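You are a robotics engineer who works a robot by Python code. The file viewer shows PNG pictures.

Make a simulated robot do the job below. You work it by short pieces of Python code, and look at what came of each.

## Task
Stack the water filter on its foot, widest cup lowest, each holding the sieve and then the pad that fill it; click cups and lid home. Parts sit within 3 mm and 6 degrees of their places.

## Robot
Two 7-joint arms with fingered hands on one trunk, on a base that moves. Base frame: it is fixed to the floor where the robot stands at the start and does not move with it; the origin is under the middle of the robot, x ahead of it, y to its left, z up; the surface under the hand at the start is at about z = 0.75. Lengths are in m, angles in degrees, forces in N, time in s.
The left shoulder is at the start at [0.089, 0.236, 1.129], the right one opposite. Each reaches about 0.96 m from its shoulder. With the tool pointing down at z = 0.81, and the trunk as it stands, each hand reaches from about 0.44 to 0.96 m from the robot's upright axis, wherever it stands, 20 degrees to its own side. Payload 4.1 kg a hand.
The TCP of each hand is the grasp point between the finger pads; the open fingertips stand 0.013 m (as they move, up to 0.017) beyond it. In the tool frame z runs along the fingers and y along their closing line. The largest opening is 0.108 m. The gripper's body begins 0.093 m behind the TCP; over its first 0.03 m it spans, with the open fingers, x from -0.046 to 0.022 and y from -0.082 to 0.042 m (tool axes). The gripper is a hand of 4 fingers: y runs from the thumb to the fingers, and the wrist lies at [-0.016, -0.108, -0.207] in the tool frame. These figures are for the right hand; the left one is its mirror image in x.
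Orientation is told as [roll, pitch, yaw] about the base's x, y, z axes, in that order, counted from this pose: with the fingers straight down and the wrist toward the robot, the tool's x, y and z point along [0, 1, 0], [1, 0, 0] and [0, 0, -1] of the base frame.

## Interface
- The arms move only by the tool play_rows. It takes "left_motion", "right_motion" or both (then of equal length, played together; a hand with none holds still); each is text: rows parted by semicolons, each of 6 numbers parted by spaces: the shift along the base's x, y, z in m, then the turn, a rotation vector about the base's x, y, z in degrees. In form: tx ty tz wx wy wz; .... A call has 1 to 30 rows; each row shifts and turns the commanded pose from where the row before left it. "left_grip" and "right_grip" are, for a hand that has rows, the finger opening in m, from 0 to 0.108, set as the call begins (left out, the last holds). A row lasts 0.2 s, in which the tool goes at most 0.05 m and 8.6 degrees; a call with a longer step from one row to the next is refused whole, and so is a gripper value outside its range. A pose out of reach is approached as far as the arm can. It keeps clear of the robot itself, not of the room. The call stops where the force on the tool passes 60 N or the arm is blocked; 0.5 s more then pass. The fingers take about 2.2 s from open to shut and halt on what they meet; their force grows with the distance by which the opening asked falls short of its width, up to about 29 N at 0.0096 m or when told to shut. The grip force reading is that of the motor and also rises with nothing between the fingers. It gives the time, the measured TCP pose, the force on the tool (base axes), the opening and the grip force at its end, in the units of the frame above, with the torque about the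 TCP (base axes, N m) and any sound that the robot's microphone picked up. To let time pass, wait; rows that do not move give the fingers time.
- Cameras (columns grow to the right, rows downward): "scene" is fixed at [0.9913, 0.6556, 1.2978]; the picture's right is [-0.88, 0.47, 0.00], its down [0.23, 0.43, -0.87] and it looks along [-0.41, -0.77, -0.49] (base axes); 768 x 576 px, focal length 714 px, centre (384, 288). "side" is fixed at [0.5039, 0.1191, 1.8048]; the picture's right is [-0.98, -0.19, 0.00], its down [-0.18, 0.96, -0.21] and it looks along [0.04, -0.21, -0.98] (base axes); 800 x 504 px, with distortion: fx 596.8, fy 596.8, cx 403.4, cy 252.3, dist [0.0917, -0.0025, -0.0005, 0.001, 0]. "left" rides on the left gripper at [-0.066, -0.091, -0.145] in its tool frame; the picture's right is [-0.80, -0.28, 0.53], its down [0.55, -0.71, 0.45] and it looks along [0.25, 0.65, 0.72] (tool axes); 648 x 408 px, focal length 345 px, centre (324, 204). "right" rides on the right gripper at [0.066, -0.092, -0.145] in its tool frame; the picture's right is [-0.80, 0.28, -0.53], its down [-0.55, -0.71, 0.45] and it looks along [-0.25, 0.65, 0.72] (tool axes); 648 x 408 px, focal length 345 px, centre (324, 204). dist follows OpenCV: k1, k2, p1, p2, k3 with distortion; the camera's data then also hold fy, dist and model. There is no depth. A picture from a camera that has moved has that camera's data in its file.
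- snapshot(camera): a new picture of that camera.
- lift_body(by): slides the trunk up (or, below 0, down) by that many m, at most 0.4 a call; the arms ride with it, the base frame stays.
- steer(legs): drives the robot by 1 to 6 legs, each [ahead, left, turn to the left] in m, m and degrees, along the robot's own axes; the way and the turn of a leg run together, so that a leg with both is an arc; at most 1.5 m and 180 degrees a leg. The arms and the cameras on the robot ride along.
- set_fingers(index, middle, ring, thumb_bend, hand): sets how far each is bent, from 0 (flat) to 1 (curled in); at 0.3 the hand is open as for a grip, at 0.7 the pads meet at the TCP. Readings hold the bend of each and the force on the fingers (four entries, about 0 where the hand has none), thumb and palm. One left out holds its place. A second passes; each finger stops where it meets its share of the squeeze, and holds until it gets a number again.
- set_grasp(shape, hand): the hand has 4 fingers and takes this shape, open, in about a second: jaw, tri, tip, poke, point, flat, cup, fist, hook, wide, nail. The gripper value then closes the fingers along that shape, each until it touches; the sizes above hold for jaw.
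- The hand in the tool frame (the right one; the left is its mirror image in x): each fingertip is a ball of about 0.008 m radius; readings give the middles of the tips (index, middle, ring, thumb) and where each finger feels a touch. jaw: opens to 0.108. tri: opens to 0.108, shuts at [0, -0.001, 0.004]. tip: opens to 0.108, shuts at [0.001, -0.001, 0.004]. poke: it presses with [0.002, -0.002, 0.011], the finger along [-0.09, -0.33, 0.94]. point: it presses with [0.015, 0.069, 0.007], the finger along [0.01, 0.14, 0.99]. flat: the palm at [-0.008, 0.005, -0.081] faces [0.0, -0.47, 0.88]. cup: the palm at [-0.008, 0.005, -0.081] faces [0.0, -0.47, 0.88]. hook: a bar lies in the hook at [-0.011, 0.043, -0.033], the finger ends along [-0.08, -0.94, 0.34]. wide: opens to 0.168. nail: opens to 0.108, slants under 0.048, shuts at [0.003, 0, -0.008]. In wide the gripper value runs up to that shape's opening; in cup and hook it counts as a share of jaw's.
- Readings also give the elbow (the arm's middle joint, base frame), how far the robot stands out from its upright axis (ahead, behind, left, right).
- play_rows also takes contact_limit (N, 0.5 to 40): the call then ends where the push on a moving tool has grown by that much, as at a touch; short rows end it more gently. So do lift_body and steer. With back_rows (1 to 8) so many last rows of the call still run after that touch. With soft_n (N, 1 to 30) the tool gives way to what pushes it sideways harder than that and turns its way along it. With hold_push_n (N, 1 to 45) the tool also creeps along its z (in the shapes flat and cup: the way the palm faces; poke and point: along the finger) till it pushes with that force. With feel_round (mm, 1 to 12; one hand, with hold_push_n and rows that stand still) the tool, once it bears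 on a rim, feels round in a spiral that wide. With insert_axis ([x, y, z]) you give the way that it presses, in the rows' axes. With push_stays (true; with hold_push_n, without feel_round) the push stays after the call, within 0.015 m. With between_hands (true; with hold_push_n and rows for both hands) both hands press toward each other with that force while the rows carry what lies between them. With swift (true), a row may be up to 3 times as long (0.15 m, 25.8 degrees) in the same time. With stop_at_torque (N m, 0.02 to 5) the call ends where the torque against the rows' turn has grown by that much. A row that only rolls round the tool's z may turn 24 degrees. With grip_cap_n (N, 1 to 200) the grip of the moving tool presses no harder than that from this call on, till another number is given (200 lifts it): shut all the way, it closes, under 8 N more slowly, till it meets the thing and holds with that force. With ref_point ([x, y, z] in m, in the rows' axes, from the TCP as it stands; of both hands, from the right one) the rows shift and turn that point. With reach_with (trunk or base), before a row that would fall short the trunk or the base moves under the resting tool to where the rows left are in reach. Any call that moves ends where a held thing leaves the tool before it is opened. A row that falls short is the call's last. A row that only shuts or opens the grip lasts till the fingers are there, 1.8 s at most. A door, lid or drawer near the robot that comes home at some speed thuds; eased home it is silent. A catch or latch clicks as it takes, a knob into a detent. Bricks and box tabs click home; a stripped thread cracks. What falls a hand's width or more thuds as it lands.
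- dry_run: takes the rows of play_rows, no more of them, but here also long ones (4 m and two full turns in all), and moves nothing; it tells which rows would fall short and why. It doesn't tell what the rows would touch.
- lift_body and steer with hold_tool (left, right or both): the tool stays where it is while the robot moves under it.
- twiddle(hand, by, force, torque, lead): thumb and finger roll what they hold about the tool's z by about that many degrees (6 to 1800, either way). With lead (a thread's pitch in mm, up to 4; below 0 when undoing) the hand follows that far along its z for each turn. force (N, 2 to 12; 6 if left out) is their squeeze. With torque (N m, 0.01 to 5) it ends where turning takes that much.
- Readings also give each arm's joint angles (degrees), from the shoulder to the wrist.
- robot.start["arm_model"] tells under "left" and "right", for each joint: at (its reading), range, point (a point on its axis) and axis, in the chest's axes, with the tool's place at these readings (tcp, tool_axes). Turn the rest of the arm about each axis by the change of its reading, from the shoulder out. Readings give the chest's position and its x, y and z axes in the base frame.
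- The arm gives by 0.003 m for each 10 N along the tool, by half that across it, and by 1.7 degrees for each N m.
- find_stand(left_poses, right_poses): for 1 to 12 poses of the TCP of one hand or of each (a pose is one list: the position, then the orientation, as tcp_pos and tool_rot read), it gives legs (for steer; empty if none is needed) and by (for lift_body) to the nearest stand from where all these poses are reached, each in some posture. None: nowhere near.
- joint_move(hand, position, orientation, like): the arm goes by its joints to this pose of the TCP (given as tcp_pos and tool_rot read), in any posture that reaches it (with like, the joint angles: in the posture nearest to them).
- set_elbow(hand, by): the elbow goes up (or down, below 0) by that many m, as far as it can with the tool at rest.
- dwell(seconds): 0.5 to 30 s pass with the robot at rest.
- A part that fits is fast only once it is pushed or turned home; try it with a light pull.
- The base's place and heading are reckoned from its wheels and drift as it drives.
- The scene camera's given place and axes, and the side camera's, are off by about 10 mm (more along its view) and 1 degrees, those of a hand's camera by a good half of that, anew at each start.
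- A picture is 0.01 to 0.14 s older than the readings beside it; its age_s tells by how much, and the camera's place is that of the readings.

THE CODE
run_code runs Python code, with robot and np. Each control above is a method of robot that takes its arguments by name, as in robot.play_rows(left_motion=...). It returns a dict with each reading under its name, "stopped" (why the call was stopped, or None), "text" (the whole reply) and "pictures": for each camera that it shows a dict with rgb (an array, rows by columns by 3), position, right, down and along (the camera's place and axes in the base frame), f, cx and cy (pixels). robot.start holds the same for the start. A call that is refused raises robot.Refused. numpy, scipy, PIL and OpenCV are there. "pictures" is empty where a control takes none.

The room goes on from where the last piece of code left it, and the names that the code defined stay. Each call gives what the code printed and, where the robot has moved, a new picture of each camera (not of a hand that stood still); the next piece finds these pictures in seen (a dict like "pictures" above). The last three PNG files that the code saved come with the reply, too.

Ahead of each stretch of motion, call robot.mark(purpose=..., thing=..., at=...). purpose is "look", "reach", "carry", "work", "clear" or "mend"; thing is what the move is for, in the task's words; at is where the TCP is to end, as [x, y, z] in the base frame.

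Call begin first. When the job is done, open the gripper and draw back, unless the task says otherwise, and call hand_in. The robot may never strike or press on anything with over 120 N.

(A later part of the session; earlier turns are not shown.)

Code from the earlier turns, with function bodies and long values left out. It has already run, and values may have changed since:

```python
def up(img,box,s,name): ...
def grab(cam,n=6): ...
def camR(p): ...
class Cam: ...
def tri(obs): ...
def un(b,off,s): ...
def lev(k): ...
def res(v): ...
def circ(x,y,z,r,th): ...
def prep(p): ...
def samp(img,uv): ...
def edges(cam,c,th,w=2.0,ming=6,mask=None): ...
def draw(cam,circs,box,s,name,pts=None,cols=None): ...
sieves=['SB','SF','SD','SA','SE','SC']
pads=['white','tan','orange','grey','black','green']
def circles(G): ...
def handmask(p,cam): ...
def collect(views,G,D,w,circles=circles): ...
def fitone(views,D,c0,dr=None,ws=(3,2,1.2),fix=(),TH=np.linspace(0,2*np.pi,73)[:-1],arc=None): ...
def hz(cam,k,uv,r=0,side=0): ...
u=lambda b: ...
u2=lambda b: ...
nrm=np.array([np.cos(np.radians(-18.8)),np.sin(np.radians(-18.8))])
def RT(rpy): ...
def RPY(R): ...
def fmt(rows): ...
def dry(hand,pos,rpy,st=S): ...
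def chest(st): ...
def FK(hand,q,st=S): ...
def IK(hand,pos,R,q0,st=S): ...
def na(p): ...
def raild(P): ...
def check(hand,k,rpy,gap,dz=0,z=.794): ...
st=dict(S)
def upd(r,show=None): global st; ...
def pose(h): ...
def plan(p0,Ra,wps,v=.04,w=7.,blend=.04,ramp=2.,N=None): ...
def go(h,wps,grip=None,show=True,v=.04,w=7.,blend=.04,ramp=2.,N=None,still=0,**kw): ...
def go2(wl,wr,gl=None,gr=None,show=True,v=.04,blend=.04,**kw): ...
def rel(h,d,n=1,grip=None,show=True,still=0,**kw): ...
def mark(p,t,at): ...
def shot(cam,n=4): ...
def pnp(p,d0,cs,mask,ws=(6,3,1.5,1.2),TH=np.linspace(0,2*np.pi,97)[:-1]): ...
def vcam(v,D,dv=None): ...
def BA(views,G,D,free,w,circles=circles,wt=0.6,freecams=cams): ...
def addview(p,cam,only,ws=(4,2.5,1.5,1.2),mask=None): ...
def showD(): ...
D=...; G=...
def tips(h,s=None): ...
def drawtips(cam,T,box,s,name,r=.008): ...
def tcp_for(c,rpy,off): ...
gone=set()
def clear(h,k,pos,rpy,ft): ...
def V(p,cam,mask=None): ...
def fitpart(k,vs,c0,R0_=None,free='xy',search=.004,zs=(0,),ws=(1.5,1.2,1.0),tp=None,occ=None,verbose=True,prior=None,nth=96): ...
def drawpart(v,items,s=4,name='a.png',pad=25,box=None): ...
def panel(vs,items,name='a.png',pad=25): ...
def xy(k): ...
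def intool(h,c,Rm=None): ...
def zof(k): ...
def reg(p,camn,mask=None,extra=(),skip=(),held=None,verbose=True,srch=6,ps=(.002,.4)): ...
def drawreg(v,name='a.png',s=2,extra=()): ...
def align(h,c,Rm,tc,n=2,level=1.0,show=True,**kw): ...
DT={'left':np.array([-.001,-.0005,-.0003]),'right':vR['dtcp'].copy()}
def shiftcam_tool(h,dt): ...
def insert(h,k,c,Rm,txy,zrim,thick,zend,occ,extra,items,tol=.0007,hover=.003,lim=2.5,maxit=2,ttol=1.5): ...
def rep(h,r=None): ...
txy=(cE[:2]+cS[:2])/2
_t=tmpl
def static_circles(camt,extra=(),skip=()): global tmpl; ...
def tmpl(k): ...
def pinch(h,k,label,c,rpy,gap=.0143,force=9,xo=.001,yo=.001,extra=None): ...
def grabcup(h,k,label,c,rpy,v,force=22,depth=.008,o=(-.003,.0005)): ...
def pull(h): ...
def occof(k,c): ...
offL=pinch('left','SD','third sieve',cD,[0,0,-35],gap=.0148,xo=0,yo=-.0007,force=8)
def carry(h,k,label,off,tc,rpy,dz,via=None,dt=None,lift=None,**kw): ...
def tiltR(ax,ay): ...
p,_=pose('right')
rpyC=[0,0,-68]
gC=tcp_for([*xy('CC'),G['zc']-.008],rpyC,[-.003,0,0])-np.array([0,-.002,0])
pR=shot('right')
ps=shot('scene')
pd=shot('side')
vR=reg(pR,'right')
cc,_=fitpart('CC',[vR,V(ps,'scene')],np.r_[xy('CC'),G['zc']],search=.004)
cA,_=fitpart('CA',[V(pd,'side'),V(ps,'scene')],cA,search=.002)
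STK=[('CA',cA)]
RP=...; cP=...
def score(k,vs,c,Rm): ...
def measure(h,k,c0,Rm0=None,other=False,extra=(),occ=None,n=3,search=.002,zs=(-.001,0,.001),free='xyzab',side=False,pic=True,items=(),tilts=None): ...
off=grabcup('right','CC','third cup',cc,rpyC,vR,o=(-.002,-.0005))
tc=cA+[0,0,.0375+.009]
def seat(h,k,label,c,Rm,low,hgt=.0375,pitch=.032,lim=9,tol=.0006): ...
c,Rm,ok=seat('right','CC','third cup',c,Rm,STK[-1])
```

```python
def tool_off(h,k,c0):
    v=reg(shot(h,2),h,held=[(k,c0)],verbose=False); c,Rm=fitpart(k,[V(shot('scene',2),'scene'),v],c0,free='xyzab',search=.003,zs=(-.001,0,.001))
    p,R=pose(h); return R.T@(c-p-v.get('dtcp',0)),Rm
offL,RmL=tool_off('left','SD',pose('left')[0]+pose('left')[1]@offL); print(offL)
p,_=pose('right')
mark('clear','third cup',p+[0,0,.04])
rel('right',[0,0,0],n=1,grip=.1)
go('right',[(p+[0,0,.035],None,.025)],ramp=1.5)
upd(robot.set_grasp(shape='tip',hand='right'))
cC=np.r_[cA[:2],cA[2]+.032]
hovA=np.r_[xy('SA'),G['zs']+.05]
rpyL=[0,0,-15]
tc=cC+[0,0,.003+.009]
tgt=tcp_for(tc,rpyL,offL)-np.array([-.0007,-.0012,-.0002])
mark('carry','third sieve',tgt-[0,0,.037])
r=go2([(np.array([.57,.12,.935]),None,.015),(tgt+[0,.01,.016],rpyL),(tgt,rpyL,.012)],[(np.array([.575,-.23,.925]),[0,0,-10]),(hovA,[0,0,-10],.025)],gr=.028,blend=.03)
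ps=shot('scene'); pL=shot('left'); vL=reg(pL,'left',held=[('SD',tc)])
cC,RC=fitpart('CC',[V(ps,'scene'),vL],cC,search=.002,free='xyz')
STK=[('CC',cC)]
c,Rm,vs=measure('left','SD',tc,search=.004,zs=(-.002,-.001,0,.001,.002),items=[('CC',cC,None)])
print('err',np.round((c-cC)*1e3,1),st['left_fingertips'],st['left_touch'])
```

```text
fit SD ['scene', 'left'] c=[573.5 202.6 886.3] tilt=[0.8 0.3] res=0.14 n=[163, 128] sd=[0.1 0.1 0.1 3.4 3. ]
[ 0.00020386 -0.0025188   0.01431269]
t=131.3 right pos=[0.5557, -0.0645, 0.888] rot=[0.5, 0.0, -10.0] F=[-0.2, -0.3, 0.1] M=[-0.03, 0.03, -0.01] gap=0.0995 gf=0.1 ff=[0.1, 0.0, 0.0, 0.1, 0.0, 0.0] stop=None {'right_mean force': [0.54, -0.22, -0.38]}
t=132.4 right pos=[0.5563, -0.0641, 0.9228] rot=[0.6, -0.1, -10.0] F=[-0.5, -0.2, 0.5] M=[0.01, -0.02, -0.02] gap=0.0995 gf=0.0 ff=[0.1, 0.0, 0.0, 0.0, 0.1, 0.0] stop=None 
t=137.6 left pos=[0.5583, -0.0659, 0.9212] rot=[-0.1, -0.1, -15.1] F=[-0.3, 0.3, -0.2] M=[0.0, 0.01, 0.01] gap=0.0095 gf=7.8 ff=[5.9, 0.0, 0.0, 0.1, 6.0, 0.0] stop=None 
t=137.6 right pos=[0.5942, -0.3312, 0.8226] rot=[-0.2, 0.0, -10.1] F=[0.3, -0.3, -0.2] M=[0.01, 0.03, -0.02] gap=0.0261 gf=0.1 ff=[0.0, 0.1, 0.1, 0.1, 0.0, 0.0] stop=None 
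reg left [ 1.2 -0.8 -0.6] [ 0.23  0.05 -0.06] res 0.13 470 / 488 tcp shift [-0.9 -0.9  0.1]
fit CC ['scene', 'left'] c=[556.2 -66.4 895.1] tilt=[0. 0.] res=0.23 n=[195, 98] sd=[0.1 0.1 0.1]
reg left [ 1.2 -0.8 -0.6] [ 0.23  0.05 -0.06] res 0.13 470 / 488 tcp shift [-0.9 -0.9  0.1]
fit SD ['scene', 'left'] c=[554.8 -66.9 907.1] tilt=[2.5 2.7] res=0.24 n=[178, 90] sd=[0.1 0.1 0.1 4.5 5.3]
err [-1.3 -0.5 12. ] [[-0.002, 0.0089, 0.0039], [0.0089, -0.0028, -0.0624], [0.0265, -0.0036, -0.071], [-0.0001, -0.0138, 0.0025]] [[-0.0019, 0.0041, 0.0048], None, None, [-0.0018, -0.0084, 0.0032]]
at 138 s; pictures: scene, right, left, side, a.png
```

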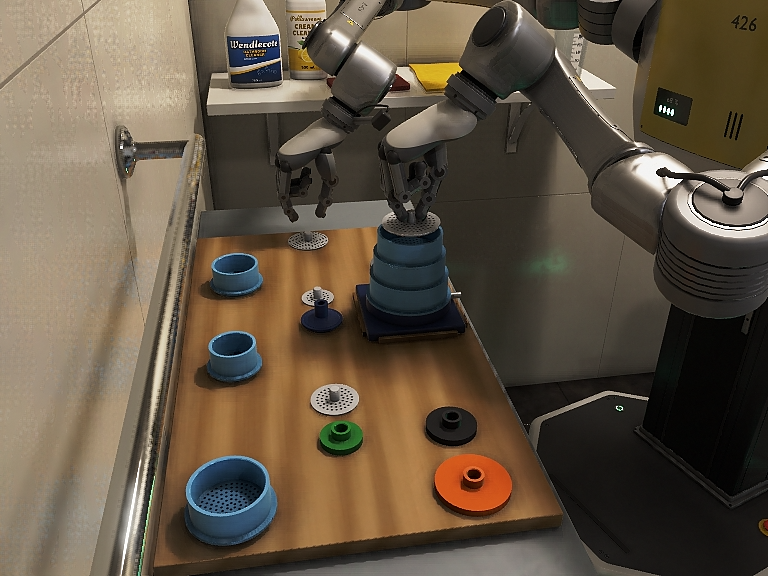

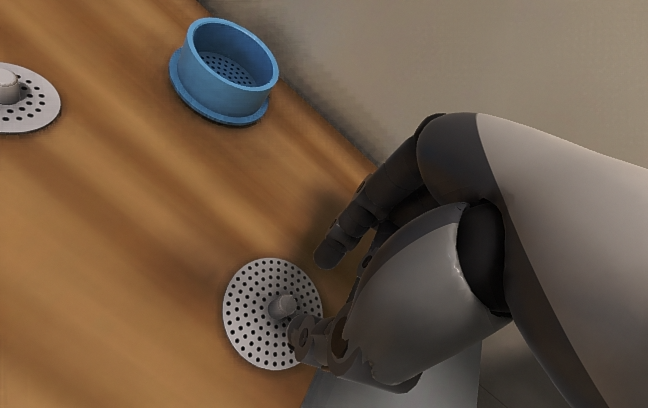

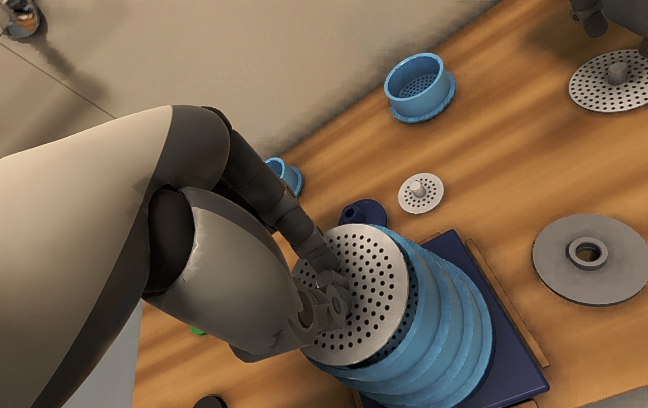

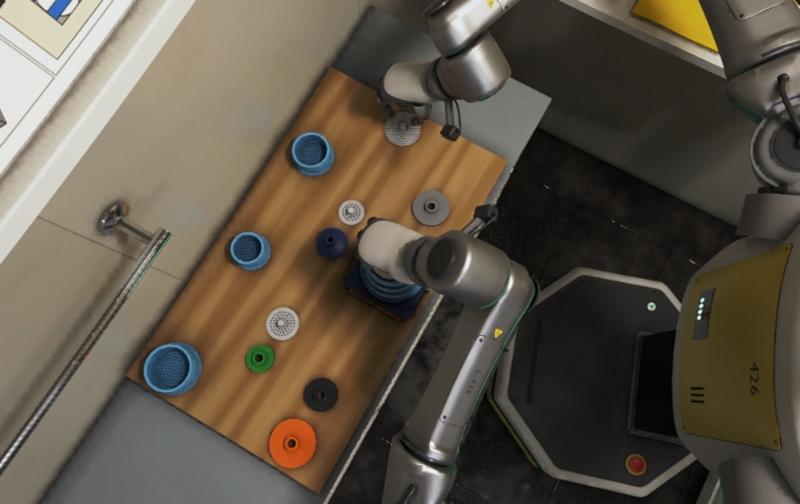

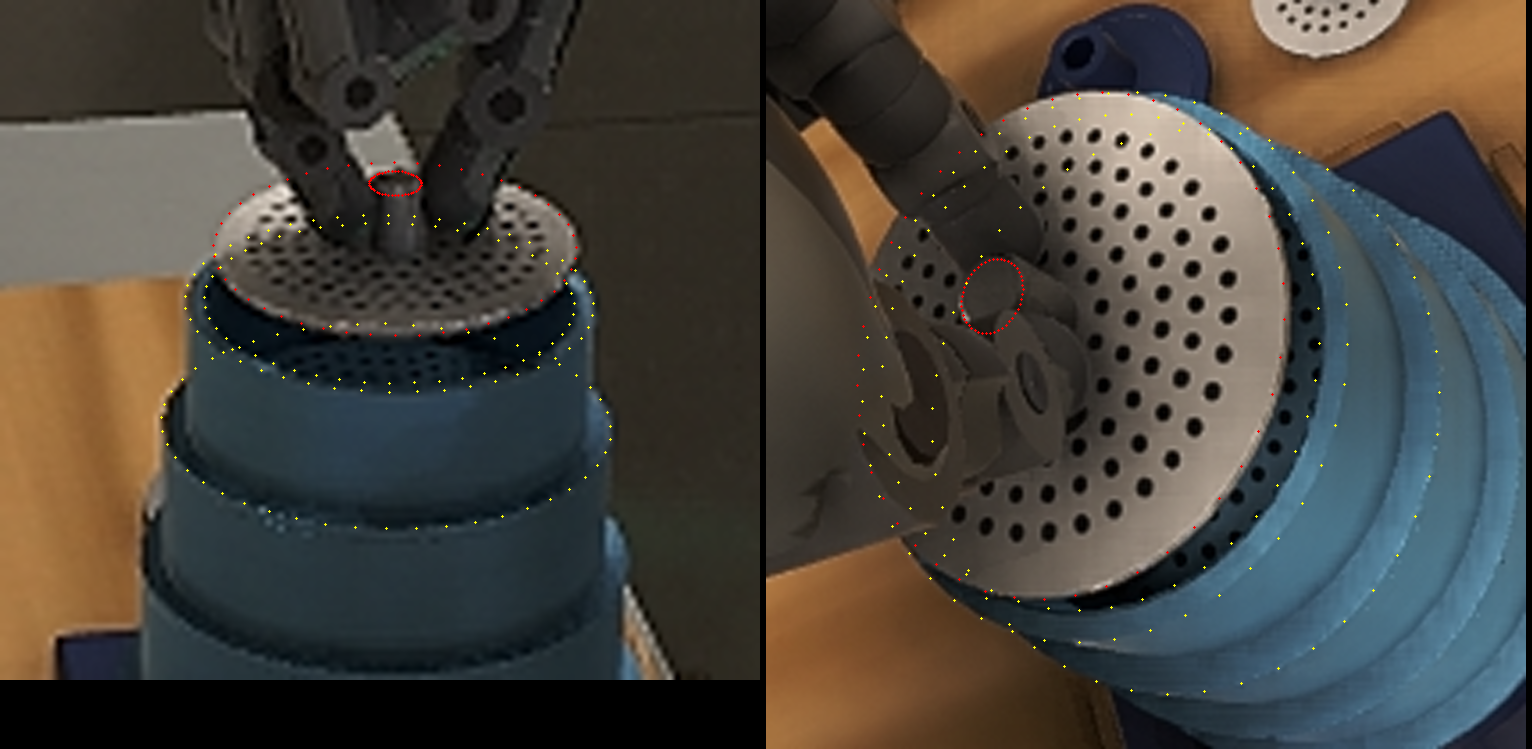

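```python
def tmpl(k):
    if k in pads:
        R=.0481-.005*pads.index(k); return [(0,R),(.0098,.0104),(.0098,.0068),(-.008,R)],[(.0068,.0104,0,.0098),(0,R-.0003,-.008,0)]
    if k in sieves:
        R=.048-.005*sieves.index(k); return [(0,R),(.0148,.0055),(-.003,R)],[(0,.0056,0,.0148),(0,R-.0003,-.003,0)]
    return _t(k)
for a,b in ((0,0),(2.5,2.7)):
    c1,R1=fitpart('SD',vs,tc,tiltR(a,b),free='xyzab',search=.003,zs=(-.001,0,.001)); print(score('SD',vs,c1,R1))
c,Rm,vs=measure('left','SD',c,search=.002,items=[('CC',cC,None)])
print('err',np.round((c-cC)*1e3,1))
```

```text
fit SD ['scene', 'left'] c=[554.7 -66.7 908.2] tilt=[1.1 0.4] res=0.25 n=[204, 124] sd=[0.1 0.1 0.1 3.8 3.3]
2849.724
fit SD ['scene', 'left'] c=[555.3 -66.7 907.1] tilt=[2.8 2.8] res=0.22 n=[205, 117] sd=[0.1 0.1 0.1 4.  4.7]
2829.555
reg left [ 1.2 -0.8 -0.6] [ 0.23  0.05 -0.06] res 0.13 467 / 485 tcp shift [-1.  -0.9  0.1]
fit SD ['scene', 'left'] c=[554.6 -66.8 908.1] tilt=[1.  0.3] res=0.24 n=[207, 135] sd=[0.1 0.1 0.1 3.8 3.2]
err [-1.5 -0.4 13. ]
at 138 s; pictures: a.png
```

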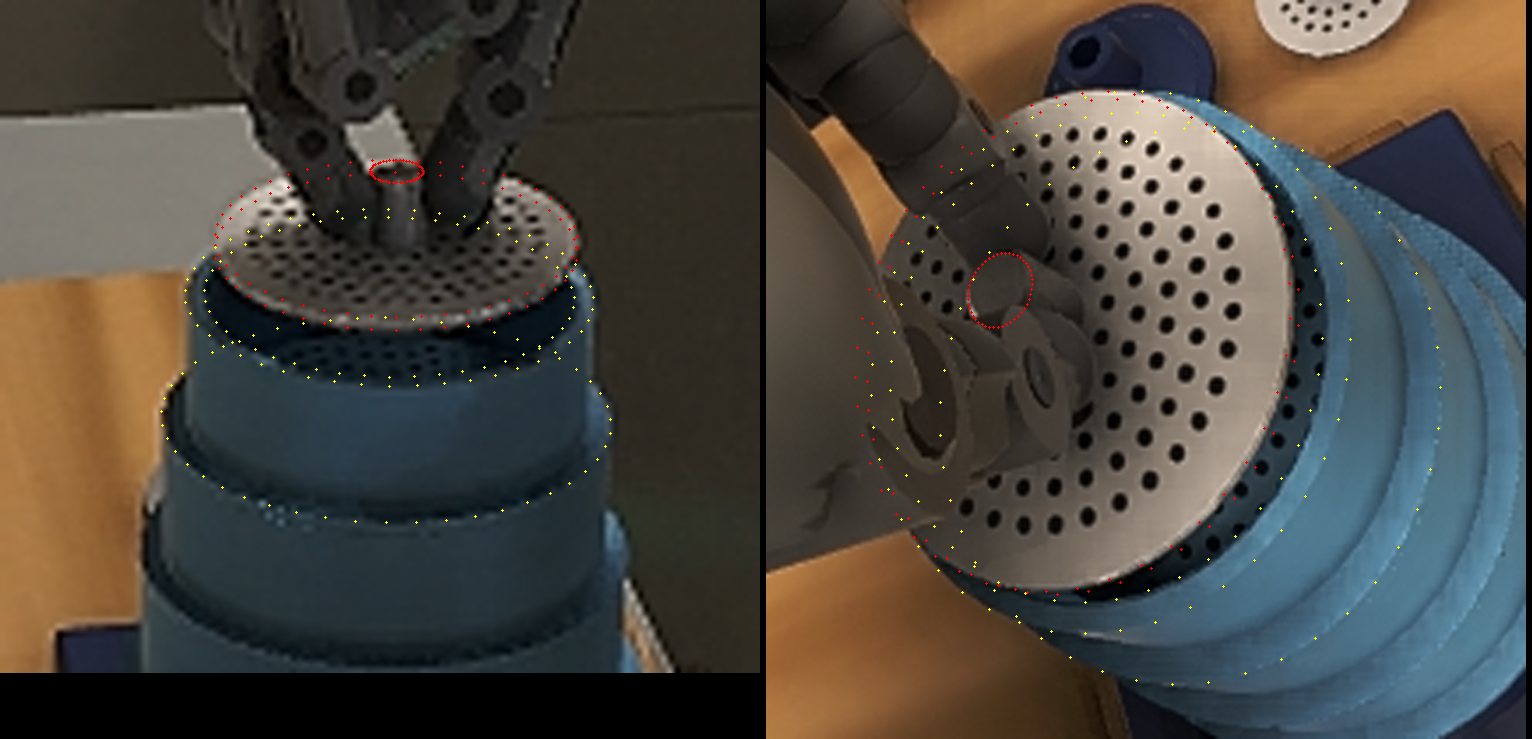

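```python
def insert(h,k,c,Rm,txy,low,thick,zend,touch=True,lim=2.5,hover=.0025):
    lk,lc=low; zrim=lc[2]; items=[(lk,lc,None)]; occ=occof(lk,lc)
    mid=lambda c,Rm:(c-Rm[:,2]*thick*.7)[:2]
    err=np.linalg.norm(mid(c,Rm)-txy); tilt=np.degrees(np.linalg.norm(Rm[:2,2])); gain=1.
    if err>.0005 or tilt>3:
        lv=.8 if tilt>3 else 0.
        tc=np.r_[txy+(c[:2]-mid(c,Rm))*(1-lv),min(c[2],zrim+thick+hover)]
        align(h,c,Rm,tc,n=3,level=lv)
        c,Rm,vs=measure(h,k,tc,search=.0015,items=items); gain=.5
        print('  err',np.round((mid(c,Rm)-txy)*1e3,1),'above',round((c[2]-thick-zrim)*1e3,1))
    err=np.linalg.norm(mid(c,Rm)-txy)
    if err>.0016: return c,Rm,False
    e=(txy-mid(c,Rm))*gain
    if err>.0007:   # feel the way into the mouth first
        dz=c[2]-thick-zrim+.003; p0=pose(h)[0]
        upd(robot.play_rows(**{h+'_motion':fmt([[e[0],e[1],-.0005,0,0,0]]+[[0,0,-(dz-.0005)/2,0,0,0]]*2)}),h)
        t0=Rm[:2,2].copy()
        c,Rm,vs=measure(h,k,c+pose(h)[0]-p0,search=.0012,occ=occ,items=items); e=(txy-mid(c,Rm))*.4
        print('  in mouth: err',np.round((mid(c,Rm)-txy)*1e3,1),'above',round((c[2]-thick-zrim)*1e3,1))
        if np.degrees(np.linalg.norm(Rm[:2,2]-t0))>2.8: return c,Rm,False
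    dz=c[2]-zend; rest=dz-.002-(.002 if touch else 0)
    if dz<.0015: return c,Rm,True
    n=max(1,int(np.ceil(rest/.005))); steps=([rest/n]*n if rest>0 else [])+([.0015]*3 if touch else [])
    rows=[[e[0],e[1],-min(.002,dz),0,0,0]]+[[0,0,-s_,0,0,0] for s_ in steps]
    p0=pose(h)[0]
    upd(robot.play_rows(**{h+'_motion':fmt(rows)},contact_limit=lim),h)
    c,Rm,vs=measure(h,k,c+pose(h)[0]-p0,search=.001,zs=(-.002,-.001,0,.001,.002),occ=occ,items=items)
    print('  err',np.round((c-np.r_[txy,zrim])*1e3,1),'to go',round((c[2]-zend)*1e3,1), st[h+'_fingertips'],st.get(h+'_touch'))
    return c,Rm,True
c,Rm,ok=insert('left','SD',c,Rm,cC[:2],STK[-1],.003,cC[2]-.0258); print(ok)
```

```text
t=138.7 left pos=[0.5601, -0.0656, 0.9143] rot=[-0.1, -0.1, -15.1] F=[-1.1, -0.3, -0.4] M=[-0.01, 0.0, 0.0] gap=0.0095 gf=7.7 ff=[5.9, 0.0, 0.0, 0.0, 6.0, 0.1] stop=None 
reg left [ 1.1 -2.1  0.3] [ 0.21  0.12 -0.  ] res 0.13 467 / 490 tcp shift [ 0.5 -1.5  0.1]
fit SD ['scene', 'left'] c=[557.5 -66.9 900. ] tilt=[0.4 3.8] res=0.23 n=[171, 127] sd=[0.1 0.1 0.1 5.1 4.4]
  err [ 1.3 -0.7] above 1.9
t=139.8 left pos=[0.5587, -0.0651, 0.9079] rot=[-0.1, -0.1, -15.1] F=[-0.9, -0.2, -0.4] M=[0.0, 0.01, 0.01] gap=0.0095 gf=7.9 ff=[6.0, 0.0, 0.1, 0.1, 6.0, 0.0] stop=None 
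reg left [ 1.2 -1.5 -1.1] [ 0.2   0.08 -0.09] res 0.13 464 / 490 tcp shift [-0.8 -1.3  0.8]
fit SD ['scene', 'left'] c=[555.5 -66.4 895.4] tilt=[0.4 0.2] res=0.23 n=[177, 115] sd=[0.1 0.1 0.1 3.8 3.5]
  in mouth: err [-0.6 -0.1] above -2.7
False
at 140 s; pictures: scene, left, side, a.png
```

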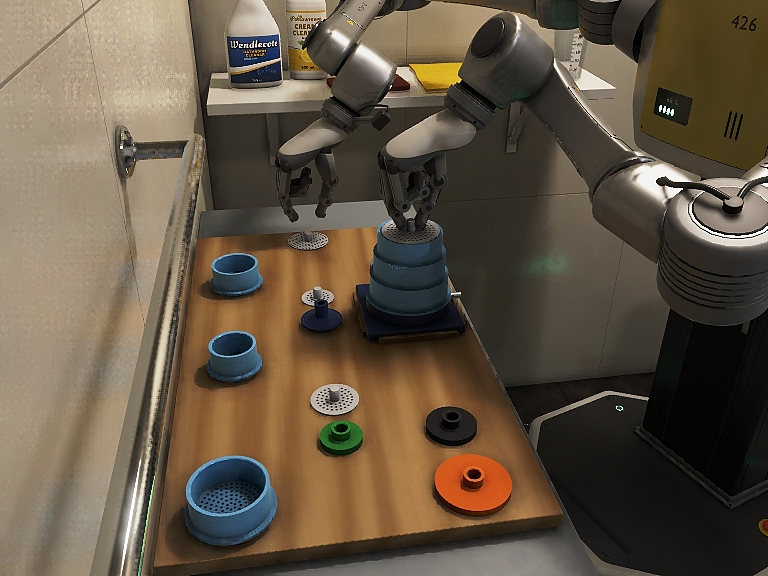

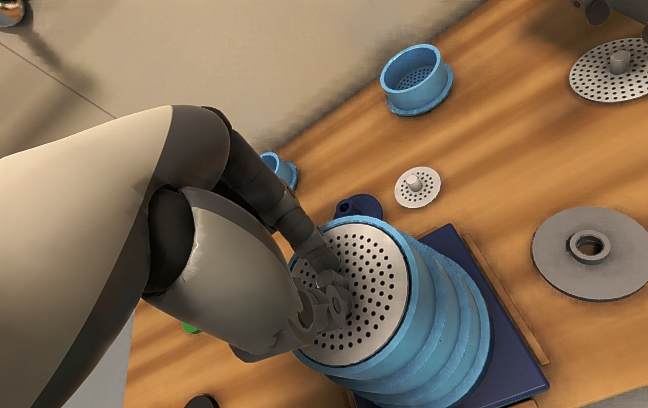

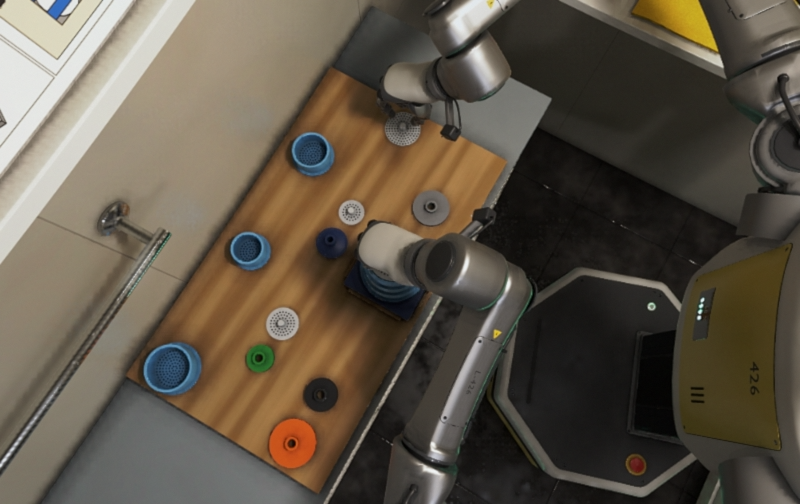

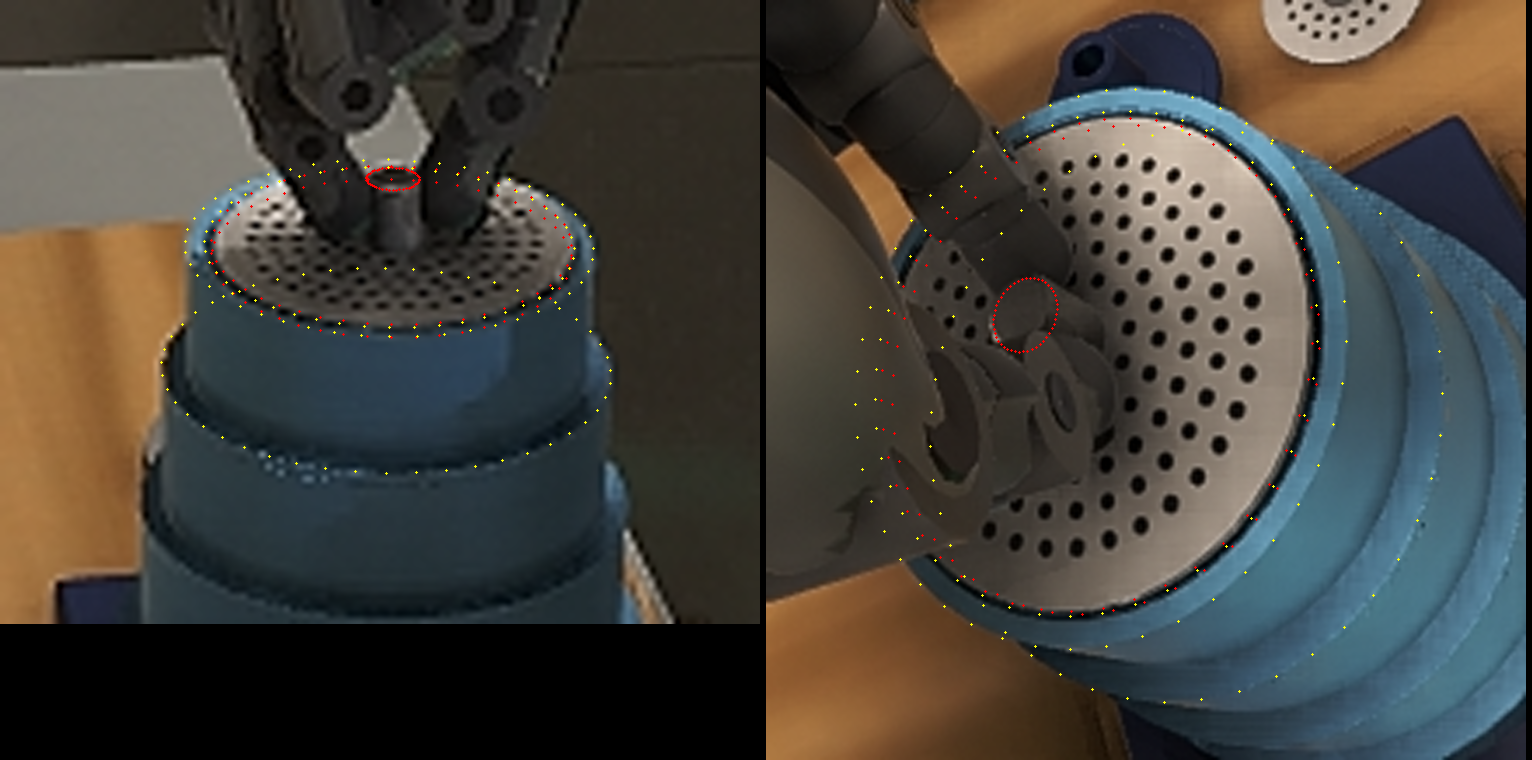

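```python
def measure(h,k,c0,Rm0=None,other=False,extra=(),occ=None,n=3,search=.002,zs=(-.001,0,.001),free='xyzab',side=False,pic=True,items=(),tilts=None):
    ph=shot(h,n); vs=[V(shot('scene',2),'scene'),reg(ph,h,held=[(k,c0)],extra=extra)]
    if other:
        o='left' if h=='right' else 'right'; vs.append(reg(shot(o,n),o,held=[(k,c0)],extra=extra))
    if side: vs.append(V(shot('side',2),'side'))
    c,Rm=fitpart(k,vs,c0,Rm0,free=free,search=search,zs=zs,occ=occ,verbose=False); res=[(score(k,vs,c,Rm)*1.015,c,Rm)]
    for a,b in tilts or [(3,0),(-3,0),(0,3),(0,-3),(0,0)]:
        c1,R1=fitpart(k,vs,c,tiltR(a,b),free=free,search=.0012,zs=(-.0008,0,.0008),occ=occ,verbose=False,ws=(1.5,1.2)); res.append((score(k,vs,c1,R1),c1,R1))
    _,c,Rm=max(res,key=lambda x:x[0])
    c,Rm=fitpart(k,vs,c,Rm,free=free,search=0,occ=occ)
    if pic: panel(vs,[(k,c,Rm)]+list(items))
    return c,Rm,vs
def down(h,k,c,Rm,txy,low,zend,touch=True,lim=2.5,gain=.4):
    lk,lc=low; items=[(lk,lc,None)]; occ=occof(lk,lc); e=(txy-c[:2])*gain
    dz=c[2]-zend; rest=dz-.002-(.002 if touch else 0)
    n=max(1,int(np.ceil(rest/.005))); steps=([rest/n]*n if rest>0 else [])+([.0015]*3 if touch else [])
    rows=[[e[0],e[1],-min(.002,dz),0,0,0]]+[[0,0,-s_,0,0,0] for s_ in steps]
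    p0=pose(h)[0]
    upd(robot.play_rows(**{h+'_motion':fmt(rows)},contact_limit=lim),h)
    c,Rm,vs=measure(h,k,c+pose(h)[0]-p0,Rm,search=.001,zs=(-.002,-.001,0,.001,.002),occ=occ,items=items)
    print('  err',np.round((c-np.r_[txy,lc[2]])*1e3,1),'to go',round((c[2]-zend)*1e3,1), st[h+'_fingertips'],st.get(h+'_touch'))
    return c,Rm
def insert(h,k,c,Rm,txy,low,thick,zend,touch=True,lim=2.5,hover=.0025):
    lk,lc=low; zrim=lc[2]; items=[(lk,lc,None)]; occ=occof(lk,lc)
    mid=lambda c,Rm:(c-Rm[:,2]*thick*.7)[:2]
    err=np.linalg.norm(mid(c,Rm)-txy); tilt=np.degrees(np.linalg.norm(Rm[:2,2])); gain=1.
    if err>.0005 or tilt>3:
        lv=.8 if tilt>3 else 0.
        tc=np.r_[txy+(c[:2]-mid(c,Rm))*(1-lv),min(c[2],zrim+thick+hover)]
        align(h,c,Rm,tc,n=3,level=lv)
        c,Rm,vs=measure(h,k,tc,Rm if not lv else None,search=.0015,items=items); gain=.5
        print('  err',np.round((mid(c,Rm)-txy)*1e3,1),'above',round((c[2]-thick-zrim)*1e3,1))
    err=np.linalg.norm(mid(c,Rm)-txy)
    if err>.0016: return c,Rm,False
    e=(txy-mid(c,Rm))*gain
    if err>.0007:
        dz=c[2]-thick-zrim+.003; p0=pose(h)[0]
        upd(robot.play_rows(**{h+'_motion':fmt([[e[0],e[1],-.0005,0,0,0]]+[[0,0,-(dz-.0005)/2,0,0,0]]*2)}),h)
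        c,Rm,vs=measure(h,k,c+pose(h)[0]-p0,Rm,search=.0012,occ=occ,items=items); gain=.4
        print('  in mouth: err',np.round((mid(c,Rm)-txy)*1e3,1),'above',round((c[2]-thick-zrim)*1e3,1))
        if c[2]-thick+np.linalg.norm(Rm[:2,2])*tmpl(k)[0][0][1]>zrim-.0007: return c,Rm,False
    if c[2]-zend<.0015: return c,Rm,True
    c,Rm=down(h,k,c,Rm,txy,low,zend,touch,lim,gain)
    return c,Rm,True
c,Rm=down('left','SD',c,Rm,cC[:2],STK[-1],cC[2]-.0258)
```

```text
t=142.3 left pos=[0.5582, -0.0658, 0.8822] rot=[-0.1, -0.1, -15.1] F=[0.3, -0.6, 0.4] M=[0.0, -0.01, 0.0] gap=0.0095 gf=8.2 ff=[6.4, 0.1, 0.0, 0.0, 6.4, 0.1] stop=stopped in row 9 (left hand): the force on the tool changed by as much as w 
reg left [ 1.6  0.4 -1.1] [0.2  0.12 0.03] res 0.13 420 / 454 tcp shift [-2.  -0.3 -0.2]
fit SD ['scene', 'left'] c=[555.8 -66.7 869.2] tilt=[0.6 1.7] res=0.21 n=[105, 95] sd=[0.1 0.1 0.1 5.4 5.4]
  err [ -0.4  -0.3 -25.9] to go -0.1 [[-0.002, 0.0089, 0.0039], [0.0089, -0.0028, -0.0624], [0.0265, -0.0036, -0.071], [-0.0001, -0.0138, 0.0025]] [[-0.0013, 0.0036, 0.0041], None, None, [-0.0013, -0.0084, 0.0027]]
at 142 s; pictures: scene, left, side, a.png
```

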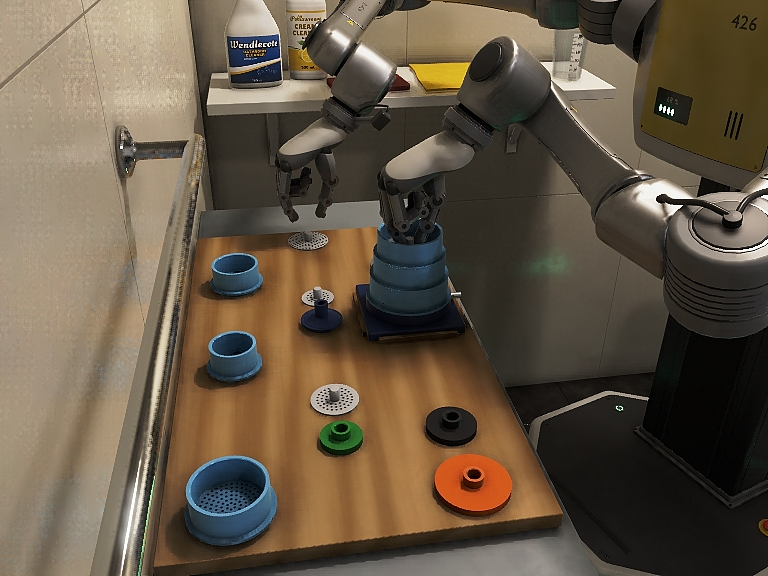

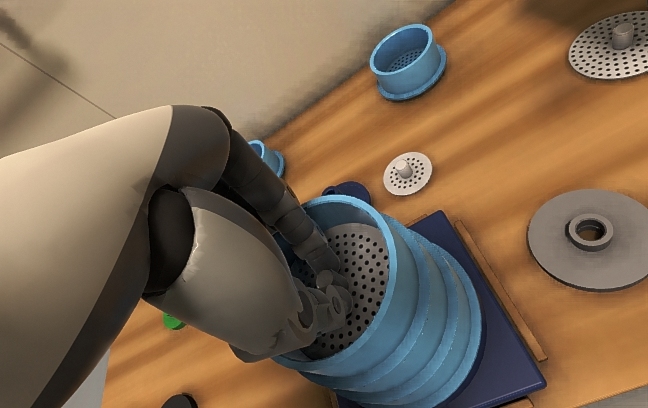

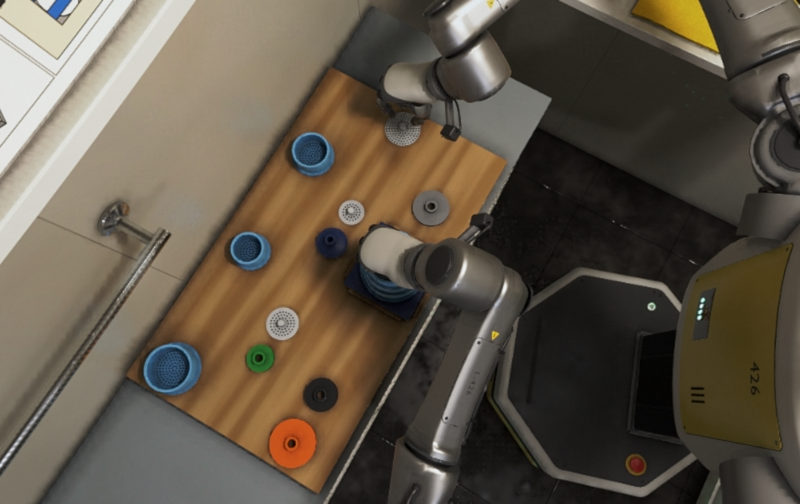

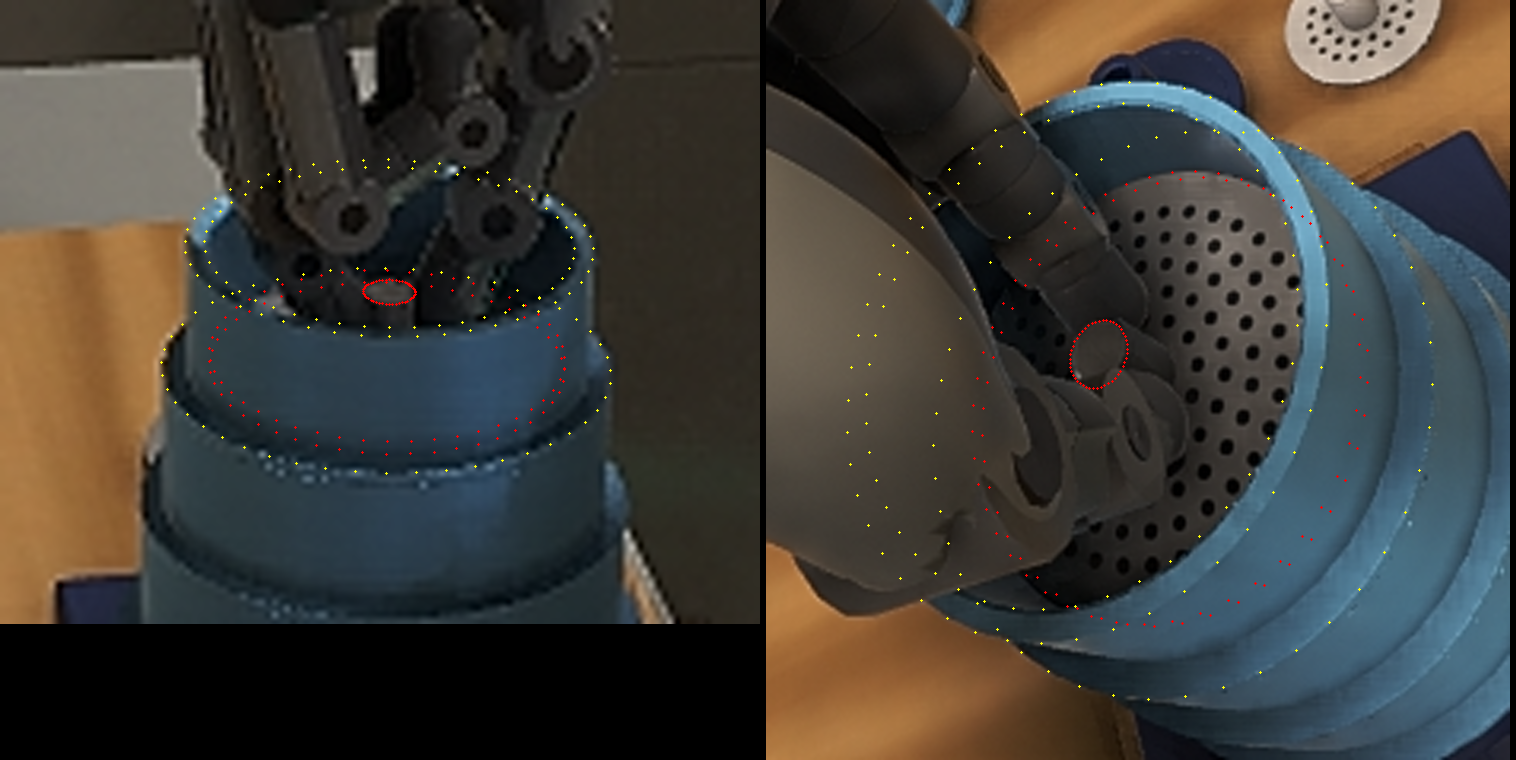

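```python
p,_=pose('left')
mark('clear','third sieve',p+[0,0,.05])
rel('left',[0,0,0],n=1,grip=.017); print(st['left_fingertips'],st.get('left_touch'))
go('left',[(p+[0,0,.045],None,.022)],ramp=1.5)
hov=np.r_[xy('orange'),G['zp']+.045]
mark('reach','orange pad',hov)
r=go('left',[(hov+[-.035,-.10,.10],[0,0,-10]),(hov+[0,0,.02],[0,0,-10]),(hov,[0,0,-10],.015)],grip=.034,blend=.05)
print(st['left_fingertips'])
pL=shot('left'); ps=shot('scene'); pd=shot('side')
vL=reg(pL,'left',skip=['orange']); DT['left']=vL['dtcp'].copy()
cC,_=fitpart('CC',[V(pd,'side'),V(ps,'scene')],cC,search=.002); STK=[('CC',cC)]
cS,RS=fitpart('SD',[V(pd,'side'),V(ps,'scene')],cC+[0,0,-.0258],free='xyzab',search=.001,zs=(-.001,0,.001),occ=occof('CC',cC))
cO,_=fitpart('orange',[vL,V(ps,'scene')],np.r_[xy('orange'),G['zp']],search=.004)
panel([V(pd,'side'),V(ps,'scene')],[('SD',cS,RS),('CC',cC,None)])
```

```text
t=143.5 left pos=[0.5581, -0.0659, 0.8821] rot=[-0.1, -0.1, -15.1] F=[0.5, 0.3, 0.6] M=[0.06, -0.04, -0.04] gap=0.0161 gf=0.1 ff=[0.2, 0.0, 0.0, 0.0, 0.0, 0.0] stop=None {'left_mean force': [-0.3, -0.04, 0.8]}
[[-0.0022, 0.0126, 0.0047], [0.0089, -0.0028, -0.0624], [0.0265, -0.0036, -0.071], [0.0003, -0.0166, 0.0029]] [[-0.0013, 0.0036, 0.0041], None, None, [-0.0013, -0.0084, 0.0027]]
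t=144.8 left pos=[0.5584, -0.0668, 0.927] rot=[-0.1, -0.1, -15.1] F=[0.4, -0.1, -0.4] M=[-0.01, 0.02, -0.04] gap=0.0183 gf=0.0 ff=[0.1, 0.0, 0.1, 0.0, 0.1, 0.0] stop=None 
t=148.5 left pos=[0.6625, 0.2485, 0.8233] rot=[0.1, 0.0, -10.1] F=[0.1, 0.7, -0.3] M=[0.01, -0.01, -0.02] gap=0.0335 gf=0.1 ff=[0.1, 0.0, 0.0, 0.0, 0.1, 0.0] stop=None 
[[-0.0004, 0.0236, 0.0042], [0.0103, -0.004, -0.0504], [0.0274, -0.0088, -0.0602], [0.002, -0.0246, 0.0033]]
reg left [ 1.4 -0.1 -1.7] [ 0.08  0.06 -0.07] res 0.13 447 / 493 tcp shift [-1.8 -1.   0.5]
fit CC ['side', 'scene'] c=[556.1 -66.  895.1] tilt=[0. 0.] res=0.12 n=[236, 247] sd=[0.1 0.1]
fit SD ['side', 'scene'] c=[555.5 -66.4 869.2] tilt=[ 0.9 -0.6] res=0.22 n=[137, 116] sd=[0.2 0.2 0.1 6.8 9.4]
fit orange ['left', 'scene'] c=[663.1 248.4 777.7] tilt=[0. 0.] res=0.22 n=[281, 302] sd=[0. 0.]
at 149 s; pictures: scene, left, side, a.png
```

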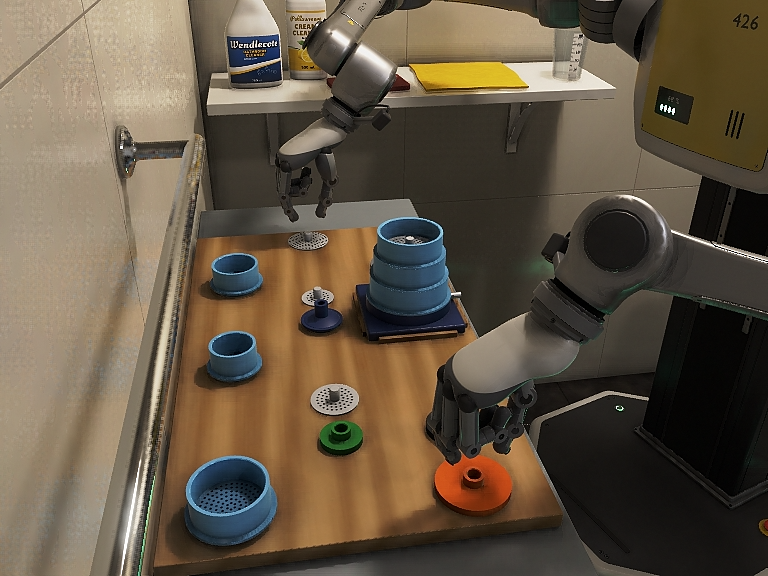

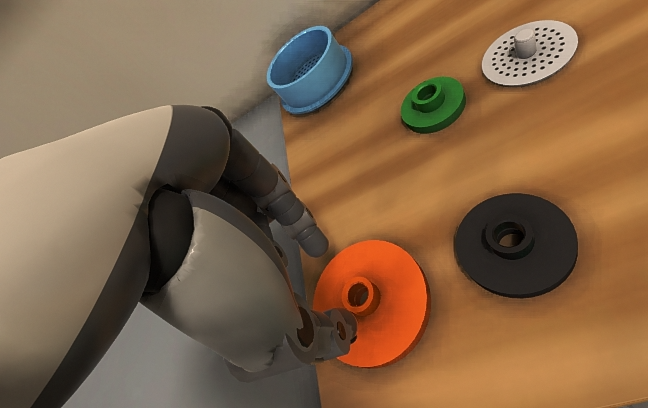

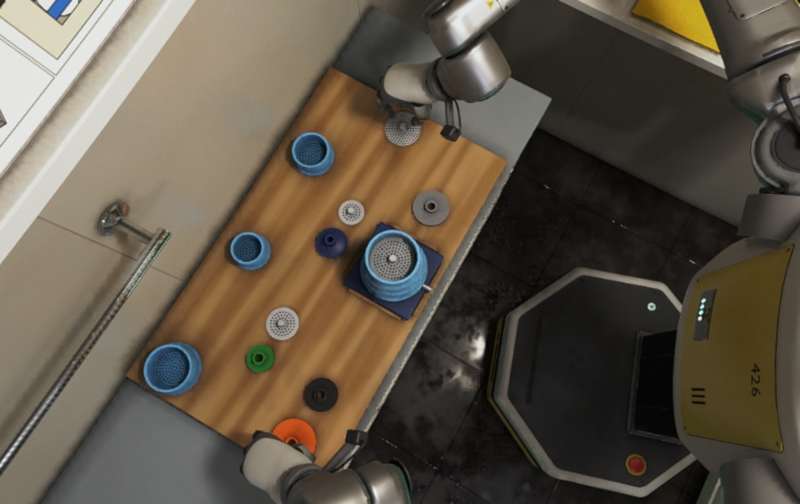

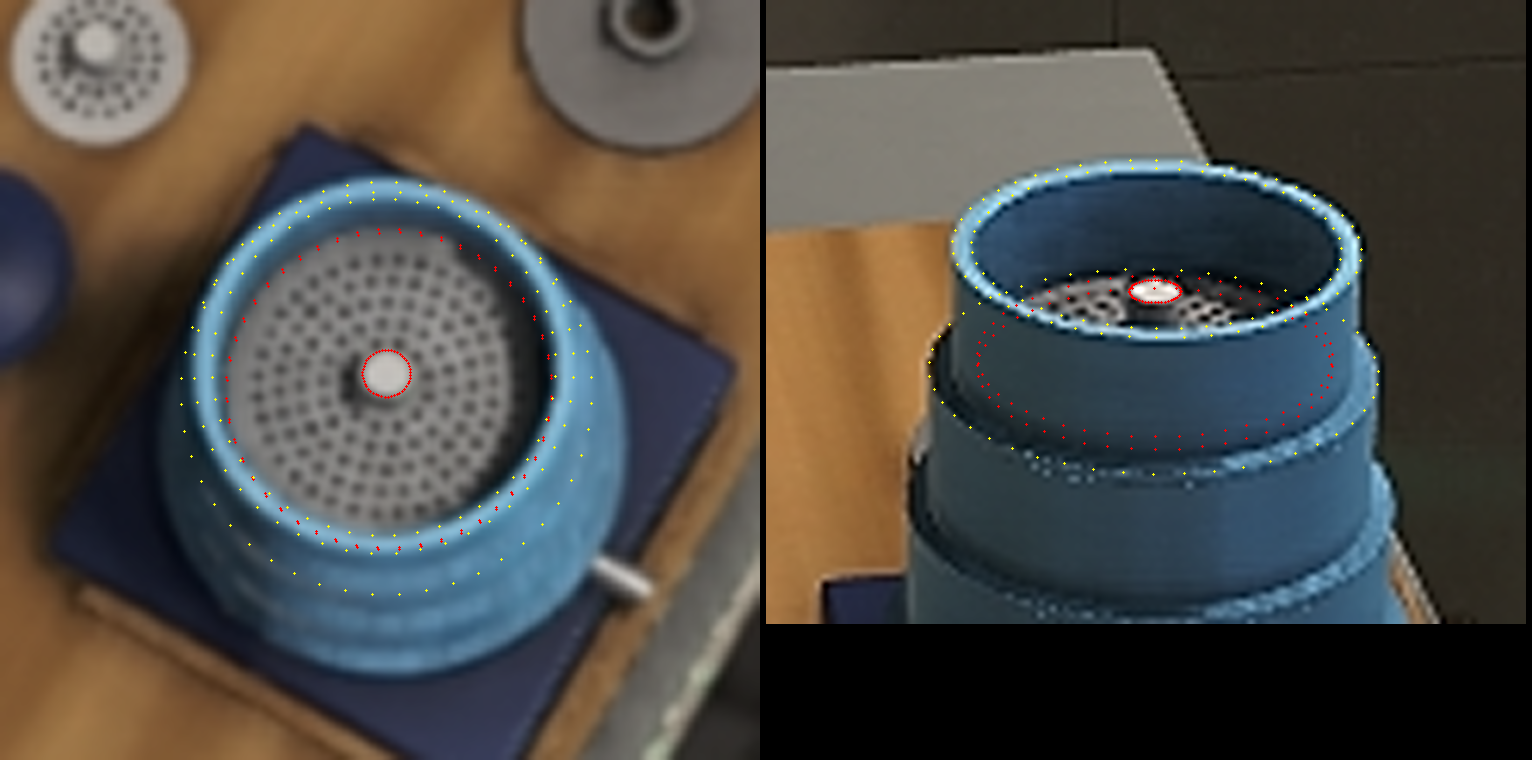

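```python
def pinch(h,k,label,c,rpy,gap=.0143,force=9,xo=.001,yo=.001,extra=()):
    sx=1 if h=='right' else -1
    g=tcp_for(c,rpy,[sx*xo,yo,gap])-DT[h]
    mark('reach',label,g)
    go(h,[(g+[0,0,.005],rpy,.016),(g,rpy,.005)],blend=.002,ramp=1.5)
    v=reg(shot(h,2),h,extra=extra,skip=[k]); c1,_=fitpart(k,[v],c,search=.003)
    p,R=pose(h); dt=v.get('dtcp',DT[h]); o=R.T@(c1-p-dt); print('  before closing, in tool',np.round(o*1e3,1),'touch',st.get(h+'_touch') if max(st[h+'_finger forces'])>.3 else None)
    assert abs(o[0]-sx*xo)<.0035 and abs(o[1]-yo)<.004 and o[2]<gap+.0025
    fix=np.zeros(3)
    if max(st[h+'_finger forces'])>.8: fix[2]=.001
    if abs(o[0]-sx*xo)>.0018: fix+=R[:,0]*(o[0]-sx*xo)*.7
    rel(h,fix,n=1,still=7,grip=0.0,grip_cap_n=force)
    print('  ',st[h+'_fingertips'],st.get(h+'_touch'))
    v=reg(shot(h,2),h,extra=extra,skip=[k]); c2,Rm=fitpart(k,[v],c1,search=.004)
    p,R=pose(h); off=R.T@(c2-p-v.get('dtcp',DT[h])); print('  held, in tool',np.round(off*1e3,1))
    assert st[h+'_finger_force']>3
    gone.add(k); return off
off=pinch('left','orange','orange pad',cO,[0,0,-10],gap=.0142,force=9,xo=0,yo=-.0015)
txy=(cC[:2]+cS[:2])/2
tc=np.r_[txy,cC[2]+.008+.009]
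carry('left','orange','orange pad',off,tc,[0,0,-15],.035,lift=np.array([0,0,.05]),via=[(np.array([.60,.09,.93]),[0,0,-15])])
print(st['left_fingertips'],st['left_touch'])
c,Rm,vs=measure('left','orange',tc,search=.004,zs=(-.002,-.001,0,.001,.002),items=[('CC',cC,None)])
print('err',np.round((c-np.r_[txy,cC[2]])*1e3,1))
```

```text
t=149.8 left pos=[0.6681, 0.2514, 0.7915] rot=[0.1, 0.0, -10.1] F=[0.6, -0.2, 0.6] M=[0.01, -0.01, -0.01] gap=0.0335 gf=0.0 ff=[0.1, 0.1, 0.0, 0.0, 0.1, 0.1] stop=None 
reg left [-0.6 -0.9 -0.7] [0.14 0.02 0.  ] res 0.13 389 / 424 tcp shift [-0.   0.1  1.2]
fit orange ['left'] c=[663.1 248.4 777.7] tilt=[0. 0.] res=0.22 n=[254] sd=[0. 0.]
  before closing, in tool [-4.  -4.4 15. ] touch None
Traceback (most recent call last):
  File "code62", line 19, in <module>
    off=pinch('left','orange','orange pad',cO,[0,0,-10],gap=.0142,force=9,xo=0,yo=-.0015)
  File "code62", line 9, in pinch
    assert abs(o[0]-sx*xo)<.0035 and abs(o[1]-yo)<.004 and o[2]<gap+.0025
           ^^^^^^^^^^^^^^^^^^^^^^^^^^^^^^^^^^^^^^^^^^^^^^^^^^^^^^^^^^^^^^
AssertionError
at 150 s; pictures: scene, left, side
```

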